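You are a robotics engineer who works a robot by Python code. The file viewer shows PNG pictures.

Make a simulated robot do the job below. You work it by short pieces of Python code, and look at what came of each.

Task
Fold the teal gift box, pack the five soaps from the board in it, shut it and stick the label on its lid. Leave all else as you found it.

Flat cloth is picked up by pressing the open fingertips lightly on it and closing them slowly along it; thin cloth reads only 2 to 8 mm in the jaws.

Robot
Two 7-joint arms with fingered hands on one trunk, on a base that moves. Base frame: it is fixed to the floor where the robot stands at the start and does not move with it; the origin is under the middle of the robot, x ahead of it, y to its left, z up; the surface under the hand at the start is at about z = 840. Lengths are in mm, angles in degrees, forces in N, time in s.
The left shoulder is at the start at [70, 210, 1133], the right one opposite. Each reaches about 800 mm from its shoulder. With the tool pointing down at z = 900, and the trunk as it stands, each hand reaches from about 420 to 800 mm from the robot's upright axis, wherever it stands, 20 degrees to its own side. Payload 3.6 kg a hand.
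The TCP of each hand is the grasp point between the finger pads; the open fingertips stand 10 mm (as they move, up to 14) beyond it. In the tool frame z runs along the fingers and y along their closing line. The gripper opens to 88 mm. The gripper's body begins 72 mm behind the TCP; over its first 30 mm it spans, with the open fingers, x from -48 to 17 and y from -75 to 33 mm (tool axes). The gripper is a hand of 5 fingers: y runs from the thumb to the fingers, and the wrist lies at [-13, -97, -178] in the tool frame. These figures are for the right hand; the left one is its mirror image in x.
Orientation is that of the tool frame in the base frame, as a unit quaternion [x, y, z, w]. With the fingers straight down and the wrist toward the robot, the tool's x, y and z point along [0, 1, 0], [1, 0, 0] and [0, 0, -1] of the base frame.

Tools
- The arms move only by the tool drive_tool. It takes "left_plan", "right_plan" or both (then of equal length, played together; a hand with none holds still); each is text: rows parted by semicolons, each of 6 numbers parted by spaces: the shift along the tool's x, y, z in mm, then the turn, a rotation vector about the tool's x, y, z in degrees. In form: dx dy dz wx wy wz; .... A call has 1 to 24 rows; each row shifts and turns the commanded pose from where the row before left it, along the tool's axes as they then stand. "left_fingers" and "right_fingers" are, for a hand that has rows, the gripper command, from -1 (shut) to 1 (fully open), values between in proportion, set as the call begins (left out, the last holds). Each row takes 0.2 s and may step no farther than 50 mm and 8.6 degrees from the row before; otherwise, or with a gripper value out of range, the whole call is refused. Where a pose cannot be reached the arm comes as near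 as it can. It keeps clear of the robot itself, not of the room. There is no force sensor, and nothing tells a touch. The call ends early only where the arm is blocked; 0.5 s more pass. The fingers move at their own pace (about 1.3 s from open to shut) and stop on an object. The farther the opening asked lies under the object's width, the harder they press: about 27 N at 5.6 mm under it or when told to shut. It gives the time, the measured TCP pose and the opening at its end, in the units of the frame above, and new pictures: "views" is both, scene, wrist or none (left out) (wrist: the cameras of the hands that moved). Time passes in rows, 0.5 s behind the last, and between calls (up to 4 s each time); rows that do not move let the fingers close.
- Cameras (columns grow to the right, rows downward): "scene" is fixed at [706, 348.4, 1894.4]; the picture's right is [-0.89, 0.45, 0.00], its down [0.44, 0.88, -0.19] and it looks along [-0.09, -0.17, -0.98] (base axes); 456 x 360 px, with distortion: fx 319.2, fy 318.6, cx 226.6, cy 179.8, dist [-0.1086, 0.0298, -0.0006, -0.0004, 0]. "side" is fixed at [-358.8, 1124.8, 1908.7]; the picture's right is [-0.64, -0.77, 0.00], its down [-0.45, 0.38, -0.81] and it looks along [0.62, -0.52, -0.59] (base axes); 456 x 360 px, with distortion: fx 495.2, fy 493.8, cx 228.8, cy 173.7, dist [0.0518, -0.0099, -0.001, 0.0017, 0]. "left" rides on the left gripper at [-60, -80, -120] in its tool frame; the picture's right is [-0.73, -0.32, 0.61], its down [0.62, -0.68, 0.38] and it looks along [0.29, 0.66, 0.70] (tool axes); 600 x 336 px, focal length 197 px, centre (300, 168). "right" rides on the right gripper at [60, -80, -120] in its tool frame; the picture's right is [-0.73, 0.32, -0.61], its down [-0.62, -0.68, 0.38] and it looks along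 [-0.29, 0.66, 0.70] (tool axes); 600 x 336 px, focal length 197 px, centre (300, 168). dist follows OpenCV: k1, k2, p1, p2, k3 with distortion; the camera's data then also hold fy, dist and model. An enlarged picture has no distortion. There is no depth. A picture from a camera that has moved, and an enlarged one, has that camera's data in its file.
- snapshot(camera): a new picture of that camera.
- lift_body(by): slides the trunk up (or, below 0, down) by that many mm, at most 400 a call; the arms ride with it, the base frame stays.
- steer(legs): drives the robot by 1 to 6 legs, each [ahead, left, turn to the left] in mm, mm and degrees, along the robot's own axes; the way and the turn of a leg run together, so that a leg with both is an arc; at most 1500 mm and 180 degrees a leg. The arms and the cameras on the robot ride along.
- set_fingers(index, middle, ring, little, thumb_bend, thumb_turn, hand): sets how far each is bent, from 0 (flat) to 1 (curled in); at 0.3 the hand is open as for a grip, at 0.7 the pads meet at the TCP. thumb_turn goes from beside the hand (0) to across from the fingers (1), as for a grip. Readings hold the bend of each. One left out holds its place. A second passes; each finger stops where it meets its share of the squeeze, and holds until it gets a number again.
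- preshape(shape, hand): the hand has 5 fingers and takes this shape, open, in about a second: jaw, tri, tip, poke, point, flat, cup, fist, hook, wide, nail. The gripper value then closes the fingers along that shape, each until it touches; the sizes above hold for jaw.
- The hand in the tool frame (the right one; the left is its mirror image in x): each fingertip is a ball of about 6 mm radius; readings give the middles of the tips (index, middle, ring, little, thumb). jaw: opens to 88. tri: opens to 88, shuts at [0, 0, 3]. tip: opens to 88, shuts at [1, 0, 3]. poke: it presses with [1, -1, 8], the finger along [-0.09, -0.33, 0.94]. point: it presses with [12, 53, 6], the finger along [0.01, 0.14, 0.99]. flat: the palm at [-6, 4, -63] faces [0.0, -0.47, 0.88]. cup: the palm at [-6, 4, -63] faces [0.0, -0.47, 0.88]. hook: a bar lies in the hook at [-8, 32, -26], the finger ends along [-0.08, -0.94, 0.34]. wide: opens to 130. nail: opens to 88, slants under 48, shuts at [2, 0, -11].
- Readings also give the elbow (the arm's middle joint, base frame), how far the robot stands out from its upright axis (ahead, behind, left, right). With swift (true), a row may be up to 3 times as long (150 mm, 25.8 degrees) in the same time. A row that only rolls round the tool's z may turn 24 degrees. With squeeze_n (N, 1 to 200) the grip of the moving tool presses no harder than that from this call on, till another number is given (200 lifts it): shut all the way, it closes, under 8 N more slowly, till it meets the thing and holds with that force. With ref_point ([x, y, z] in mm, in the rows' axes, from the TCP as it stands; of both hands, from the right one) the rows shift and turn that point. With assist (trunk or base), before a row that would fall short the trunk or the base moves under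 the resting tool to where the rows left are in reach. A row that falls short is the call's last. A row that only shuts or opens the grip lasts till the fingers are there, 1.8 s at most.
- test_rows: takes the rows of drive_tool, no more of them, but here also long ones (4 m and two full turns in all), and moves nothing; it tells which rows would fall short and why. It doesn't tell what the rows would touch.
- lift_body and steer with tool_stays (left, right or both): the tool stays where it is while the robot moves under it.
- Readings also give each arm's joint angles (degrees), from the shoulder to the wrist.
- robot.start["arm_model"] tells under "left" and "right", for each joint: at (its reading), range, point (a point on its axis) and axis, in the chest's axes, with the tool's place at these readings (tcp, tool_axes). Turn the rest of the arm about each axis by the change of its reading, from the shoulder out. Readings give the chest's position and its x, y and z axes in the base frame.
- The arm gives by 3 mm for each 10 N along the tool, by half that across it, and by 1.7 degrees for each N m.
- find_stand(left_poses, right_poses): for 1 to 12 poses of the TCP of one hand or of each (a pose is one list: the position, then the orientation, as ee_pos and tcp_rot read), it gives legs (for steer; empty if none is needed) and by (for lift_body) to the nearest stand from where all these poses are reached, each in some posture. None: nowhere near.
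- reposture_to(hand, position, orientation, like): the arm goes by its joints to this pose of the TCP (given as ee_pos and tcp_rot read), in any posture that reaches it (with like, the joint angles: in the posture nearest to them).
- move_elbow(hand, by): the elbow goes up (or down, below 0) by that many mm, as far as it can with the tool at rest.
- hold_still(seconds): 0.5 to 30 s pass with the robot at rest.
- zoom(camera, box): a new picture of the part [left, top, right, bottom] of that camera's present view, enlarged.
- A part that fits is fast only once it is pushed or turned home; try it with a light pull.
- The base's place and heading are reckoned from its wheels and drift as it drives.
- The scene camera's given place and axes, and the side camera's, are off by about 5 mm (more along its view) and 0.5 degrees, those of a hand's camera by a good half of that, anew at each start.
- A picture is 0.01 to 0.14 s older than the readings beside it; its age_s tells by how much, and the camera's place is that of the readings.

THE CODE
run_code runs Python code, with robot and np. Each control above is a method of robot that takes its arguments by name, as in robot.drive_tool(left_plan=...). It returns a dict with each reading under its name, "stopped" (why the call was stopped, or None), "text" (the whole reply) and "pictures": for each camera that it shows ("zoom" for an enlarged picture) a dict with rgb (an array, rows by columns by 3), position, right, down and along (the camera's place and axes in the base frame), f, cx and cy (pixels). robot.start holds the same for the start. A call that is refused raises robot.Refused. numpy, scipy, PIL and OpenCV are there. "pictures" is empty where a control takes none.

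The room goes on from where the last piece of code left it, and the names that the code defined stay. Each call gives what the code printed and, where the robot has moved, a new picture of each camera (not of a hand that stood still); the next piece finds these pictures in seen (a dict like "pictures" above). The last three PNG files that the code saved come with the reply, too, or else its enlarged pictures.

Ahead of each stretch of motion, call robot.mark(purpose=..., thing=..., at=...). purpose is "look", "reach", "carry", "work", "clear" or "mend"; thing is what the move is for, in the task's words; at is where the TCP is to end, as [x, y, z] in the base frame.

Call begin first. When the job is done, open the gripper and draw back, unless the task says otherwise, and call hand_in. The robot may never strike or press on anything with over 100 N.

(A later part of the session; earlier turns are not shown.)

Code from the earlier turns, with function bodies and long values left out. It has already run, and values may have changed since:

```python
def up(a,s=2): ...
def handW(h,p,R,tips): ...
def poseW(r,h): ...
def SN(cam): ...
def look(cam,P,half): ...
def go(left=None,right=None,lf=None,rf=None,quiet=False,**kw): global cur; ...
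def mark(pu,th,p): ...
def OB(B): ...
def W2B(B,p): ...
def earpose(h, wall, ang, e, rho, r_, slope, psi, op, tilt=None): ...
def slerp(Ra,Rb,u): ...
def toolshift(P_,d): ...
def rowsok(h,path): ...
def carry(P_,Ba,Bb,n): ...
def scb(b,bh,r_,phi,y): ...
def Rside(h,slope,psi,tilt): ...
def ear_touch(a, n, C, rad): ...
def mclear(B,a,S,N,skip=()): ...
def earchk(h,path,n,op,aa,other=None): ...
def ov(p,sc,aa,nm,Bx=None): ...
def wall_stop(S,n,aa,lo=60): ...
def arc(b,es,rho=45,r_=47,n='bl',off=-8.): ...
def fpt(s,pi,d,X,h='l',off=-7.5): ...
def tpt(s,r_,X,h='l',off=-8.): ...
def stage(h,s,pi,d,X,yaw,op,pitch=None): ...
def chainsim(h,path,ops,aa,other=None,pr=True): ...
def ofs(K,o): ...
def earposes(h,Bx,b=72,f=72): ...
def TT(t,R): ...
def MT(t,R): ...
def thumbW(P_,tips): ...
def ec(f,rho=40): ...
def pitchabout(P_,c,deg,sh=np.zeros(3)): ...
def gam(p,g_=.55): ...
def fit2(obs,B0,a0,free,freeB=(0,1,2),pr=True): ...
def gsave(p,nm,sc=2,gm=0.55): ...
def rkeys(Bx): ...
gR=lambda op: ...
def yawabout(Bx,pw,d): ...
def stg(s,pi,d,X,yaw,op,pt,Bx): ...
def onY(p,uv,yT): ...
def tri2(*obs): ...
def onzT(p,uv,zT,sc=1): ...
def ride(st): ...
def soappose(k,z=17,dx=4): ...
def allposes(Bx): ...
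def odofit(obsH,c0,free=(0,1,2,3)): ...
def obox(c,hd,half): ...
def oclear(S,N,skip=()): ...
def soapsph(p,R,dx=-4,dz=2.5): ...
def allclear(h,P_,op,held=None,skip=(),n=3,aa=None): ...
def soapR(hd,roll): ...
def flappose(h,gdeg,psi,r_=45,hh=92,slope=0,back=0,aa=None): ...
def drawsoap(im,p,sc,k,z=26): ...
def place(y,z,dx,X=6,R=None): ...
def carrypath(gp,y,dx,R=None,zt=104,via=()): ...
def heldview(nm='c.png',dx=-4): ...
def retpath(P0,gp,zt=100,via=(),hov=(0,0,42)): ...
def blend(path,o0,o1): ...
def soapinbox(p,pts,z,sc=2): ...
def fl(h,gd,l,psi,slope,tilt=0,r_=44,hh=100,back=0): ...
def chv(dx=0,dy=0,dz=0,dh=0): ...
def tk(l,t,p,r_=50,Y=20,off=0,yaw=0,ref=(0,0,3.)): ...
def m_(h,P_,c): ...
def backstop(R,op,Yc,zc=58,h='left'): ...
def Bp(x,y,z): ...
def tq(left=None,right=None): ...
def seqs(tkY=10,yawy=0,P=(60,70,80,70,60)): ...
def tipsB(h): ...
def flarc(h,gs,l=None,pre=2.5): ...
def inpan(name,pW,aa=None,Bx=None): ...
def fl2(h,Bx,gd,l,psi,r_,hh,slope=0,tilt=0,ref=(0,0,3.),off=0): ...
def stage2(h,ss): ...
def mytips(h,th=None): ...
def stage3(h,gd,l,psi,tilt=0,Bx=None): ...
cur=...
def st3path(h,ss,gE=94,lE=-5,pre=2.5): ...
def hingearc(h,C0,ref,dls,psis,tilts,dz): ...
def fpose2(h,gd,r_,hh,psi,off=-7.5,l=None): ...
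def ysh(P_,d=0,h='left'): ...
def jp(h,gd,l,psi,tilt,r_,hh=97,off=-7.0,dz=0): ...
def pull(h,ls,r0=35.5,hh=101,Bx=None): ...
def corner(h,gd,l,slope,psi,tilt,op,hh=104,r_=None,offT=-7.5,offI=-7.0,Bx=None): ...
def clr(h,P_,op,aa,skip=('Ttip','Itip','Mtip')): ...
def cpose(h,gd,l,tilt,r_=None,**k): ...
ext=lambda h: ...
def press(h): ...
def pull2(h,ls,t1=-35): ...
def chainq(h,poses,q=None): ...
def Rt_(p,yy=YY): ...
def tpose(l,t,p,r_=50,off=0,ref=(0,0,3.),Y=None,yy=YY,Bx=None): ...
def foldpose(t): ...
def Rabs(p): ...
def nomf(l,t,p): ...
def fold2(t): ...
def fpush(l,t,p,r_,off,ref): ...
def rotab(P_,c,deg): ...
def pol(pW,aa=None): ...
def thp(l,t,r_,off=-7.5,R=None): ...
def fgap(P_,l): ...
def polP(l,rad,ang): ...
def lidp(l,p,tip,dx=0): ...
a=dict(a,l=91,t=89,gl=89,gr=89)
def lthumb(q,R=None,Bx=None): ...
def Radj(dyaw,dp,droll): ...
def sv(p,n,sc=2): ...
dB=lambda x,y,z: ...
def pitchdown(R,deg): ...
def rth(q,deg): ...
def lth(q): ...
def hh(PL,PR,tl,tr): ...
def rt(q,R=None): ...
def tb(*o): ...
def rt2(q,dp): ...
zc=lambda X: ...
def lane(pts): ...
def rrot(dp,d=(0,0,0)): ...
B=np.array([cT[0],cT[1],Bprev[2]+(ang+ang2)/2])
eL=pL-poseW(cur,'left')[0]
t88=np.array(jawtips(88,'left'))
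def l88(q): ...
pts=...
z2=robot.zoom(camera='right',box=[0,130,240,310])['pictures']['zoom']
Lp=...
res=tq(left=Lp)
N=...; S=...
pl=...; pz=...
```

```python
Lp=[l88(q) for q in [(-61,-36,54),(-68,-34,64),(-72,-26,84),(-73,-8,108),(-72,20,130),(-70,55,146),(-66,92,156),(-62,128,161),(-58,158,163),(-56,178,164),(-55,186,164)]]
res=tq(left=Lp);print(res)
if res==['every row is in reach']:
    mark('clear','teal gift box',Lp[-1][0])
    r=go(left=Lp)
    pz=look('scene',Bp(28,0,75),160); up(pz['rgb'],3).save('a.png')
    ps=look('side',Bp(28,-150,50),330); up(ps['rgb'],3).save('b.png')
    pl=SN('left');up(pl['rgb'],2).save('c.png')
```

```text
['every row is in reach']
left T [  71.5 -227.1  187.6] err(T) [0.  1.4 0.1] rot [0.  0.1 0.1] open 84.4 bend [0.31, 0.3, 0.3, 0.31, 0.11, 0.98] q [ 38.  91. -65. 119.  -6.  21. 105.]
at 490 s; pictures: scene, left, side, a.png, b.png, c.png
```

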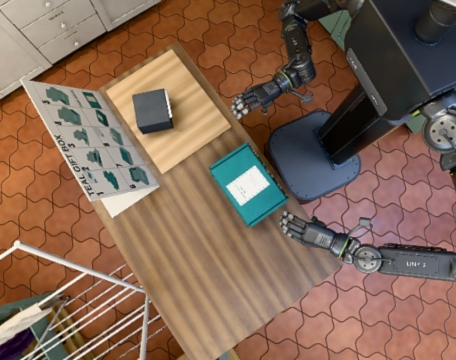

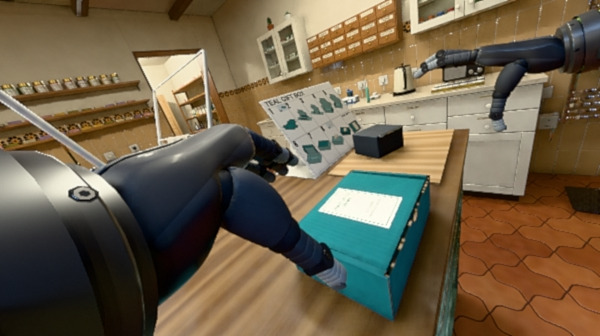

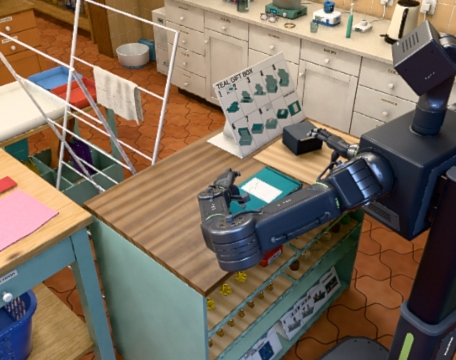

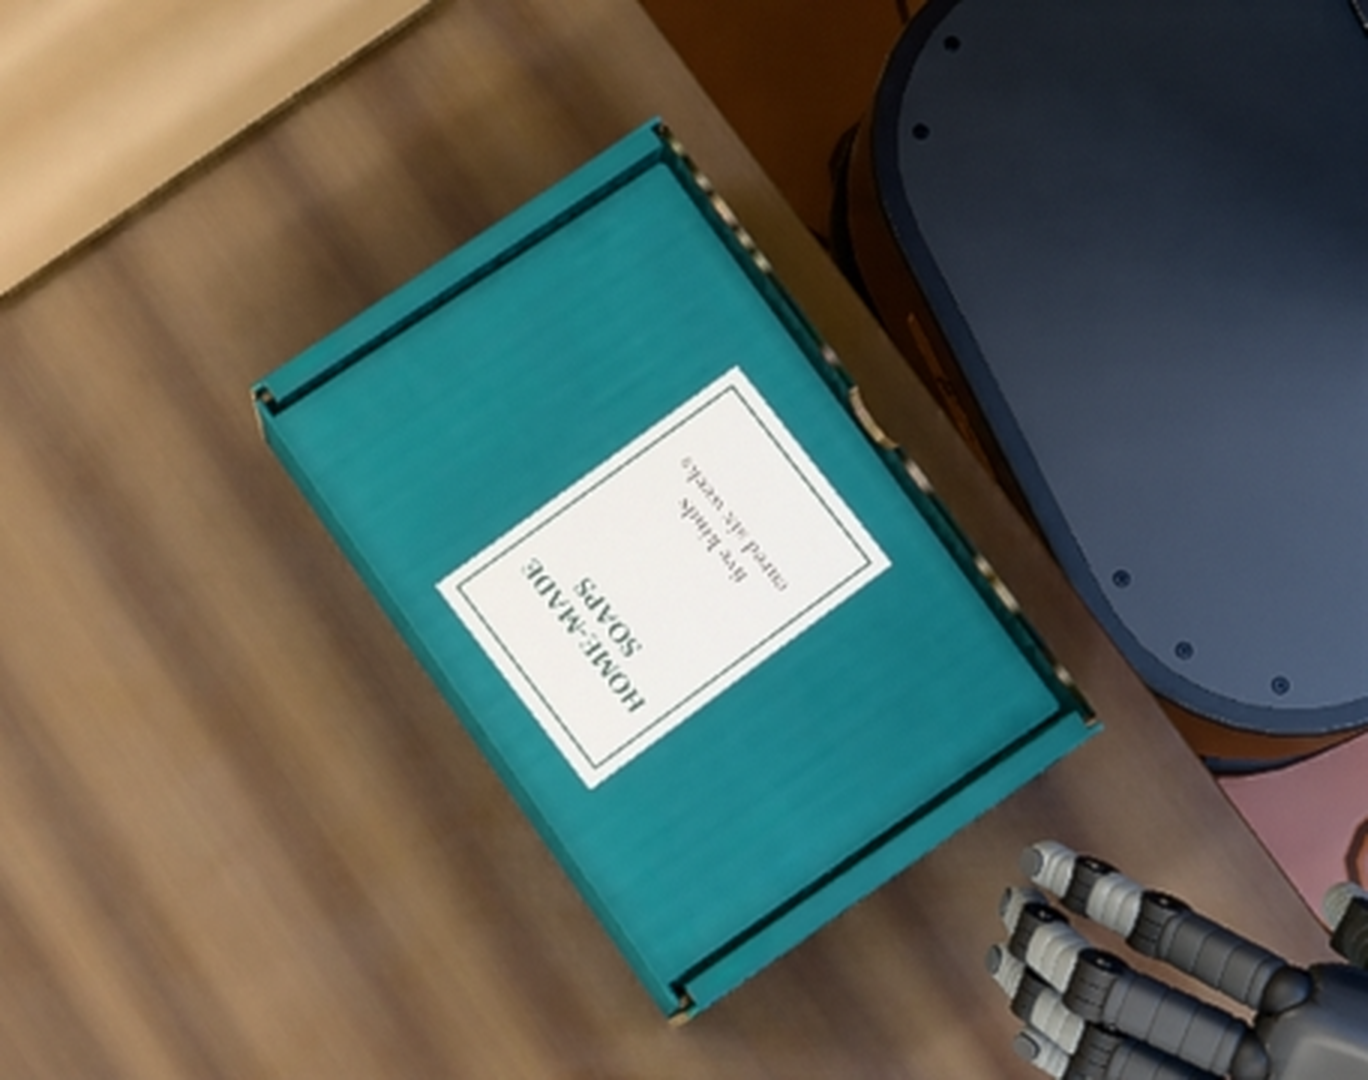

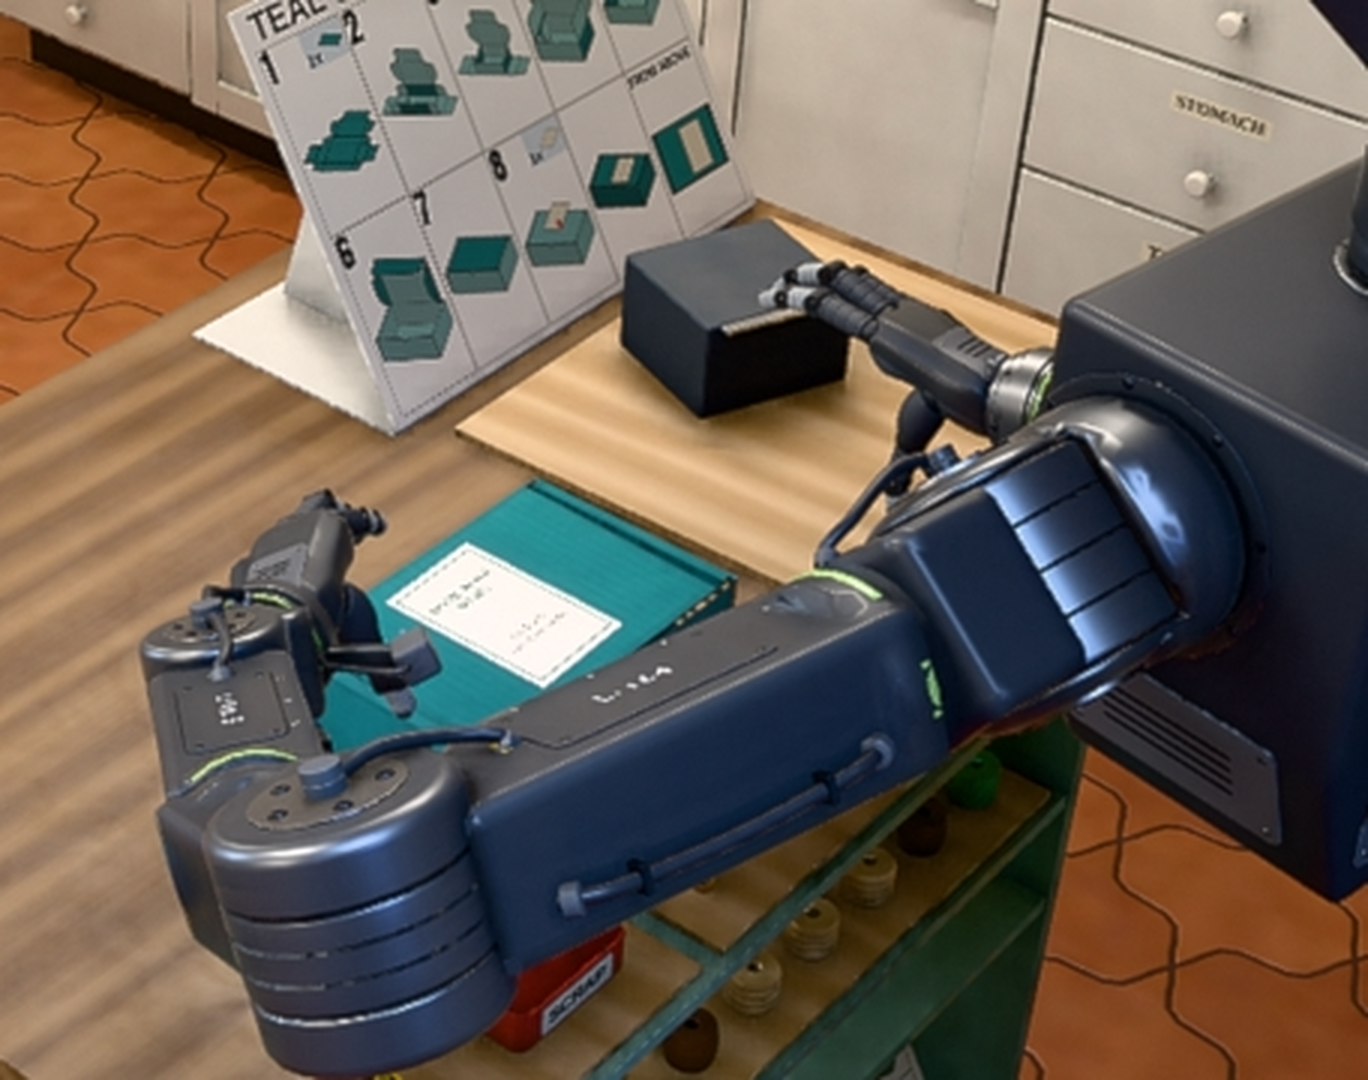

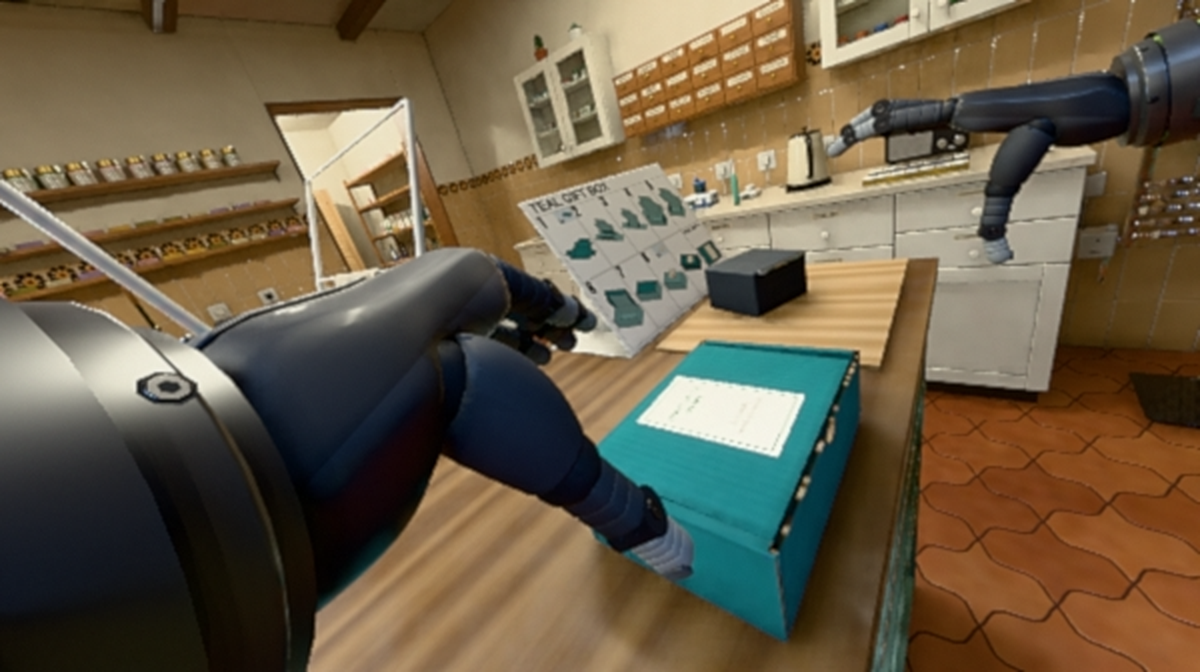

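```python
lid=np.vstack([soapinbox(pz,[(272,414),(672,992)],74.5,3),soapinbox(pz,[(665,163),(1060,708)],70,3)])
lab=np.vstack([soapinbox(pz,[(435,584),(591,790)],74.5,3),soapinbox(pz,[(738,365),(892,564)],71,3)])
def ax(Q): 
    v=(Q[0]+Q[1])-(Q[2]+Q[3]);return np.degrees(np.arctan2(v[1],v[0]))
print('lid centre',lid.mean(0).round(1),'label centre',lab.mean(0).round(1),'skew',round(ax(lab)-ax(lid),1))
s0=robot.start['pictures']['scene']['rgb'];s1=SN('scene')['rgb']
up(np.hstack([s0,s1]),1.6).save('a.png')
d0=robot.start['pictures']['side']['rgb'];d1=SN('side')['rgb']
up(np.hstack([d0,d1]),1.6).save('b.png')
z=robot.zoom(camera='left',box=[290,160,470,325])['pictures']['zoom'];gsave(z,'c.png',2,0.75)
```

```text
lid centre [33.9  4.1 72.2] label centre [36.   6.8 72.7] skew 2.0
at 490 s; pictures: a.png, b.png, c.png
```

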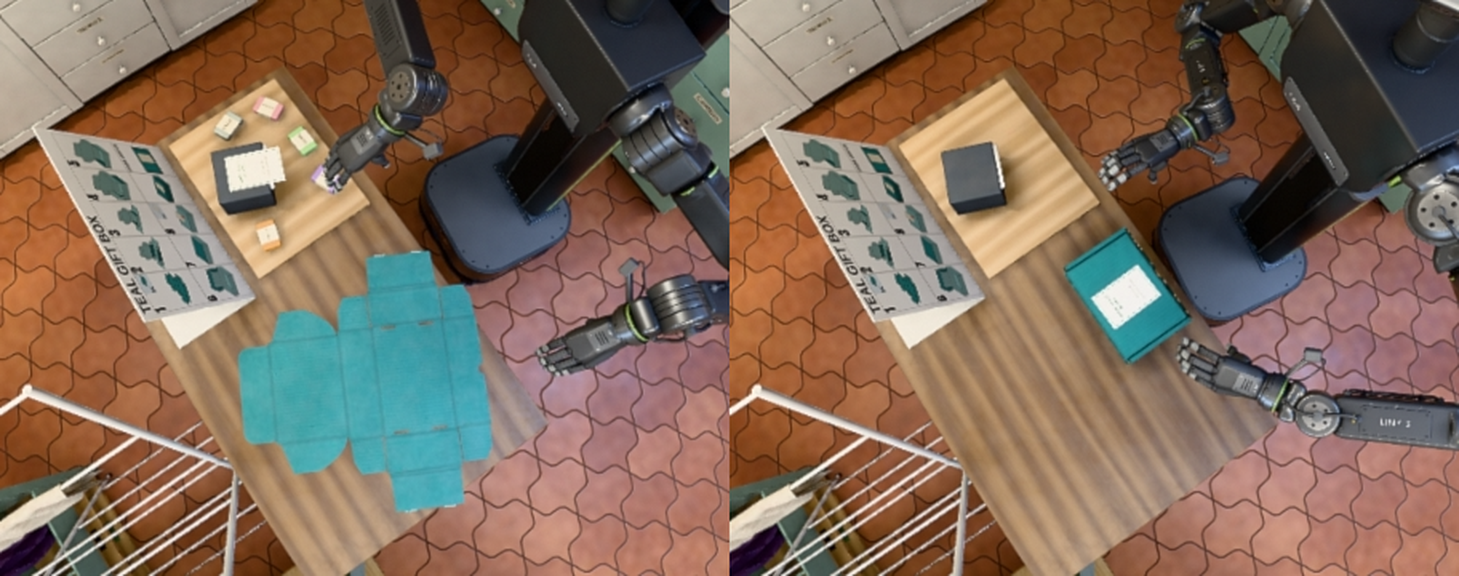

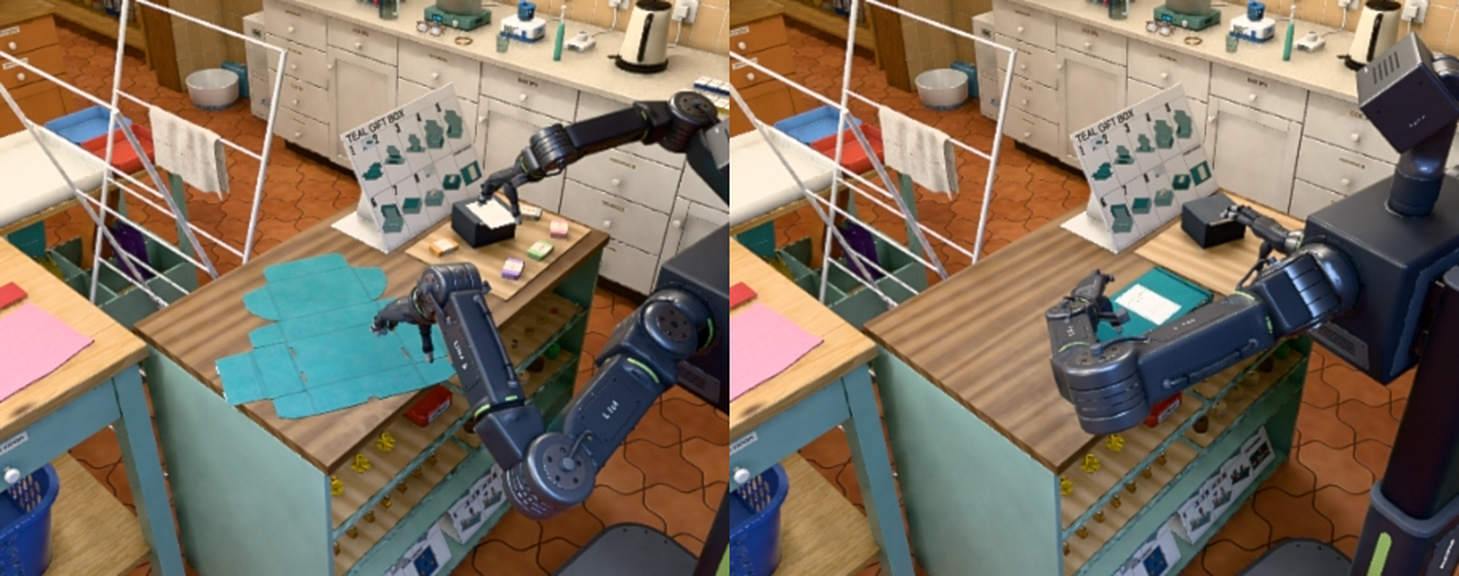

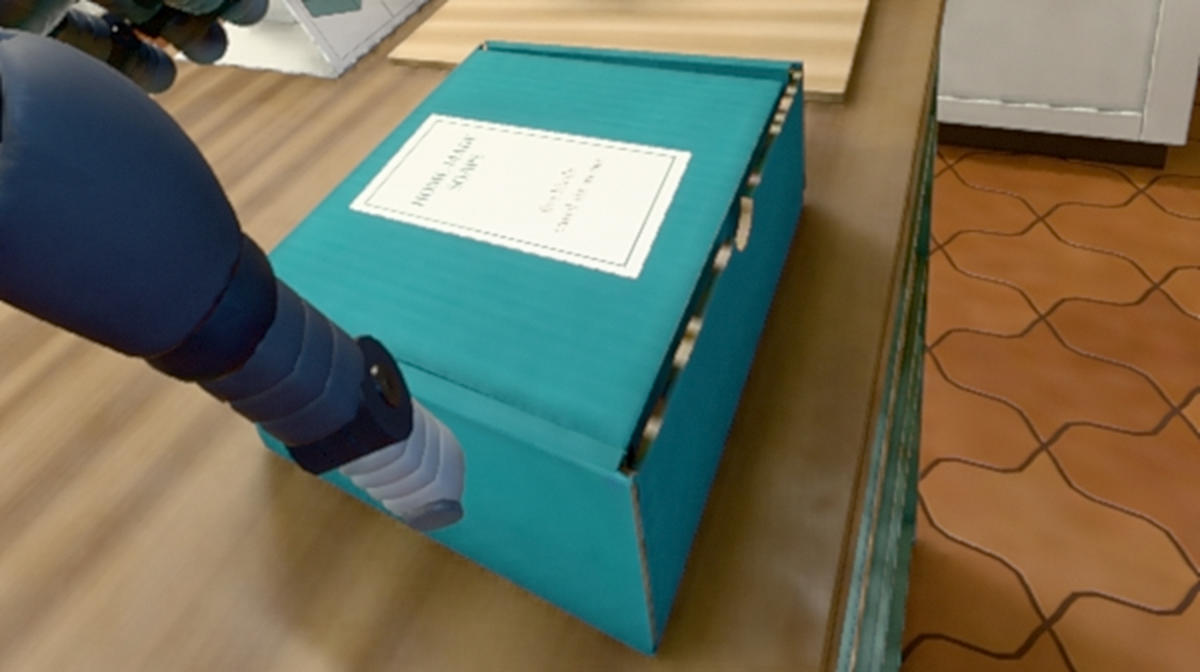

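Request:
hand_in()

```text
Handed in.
```

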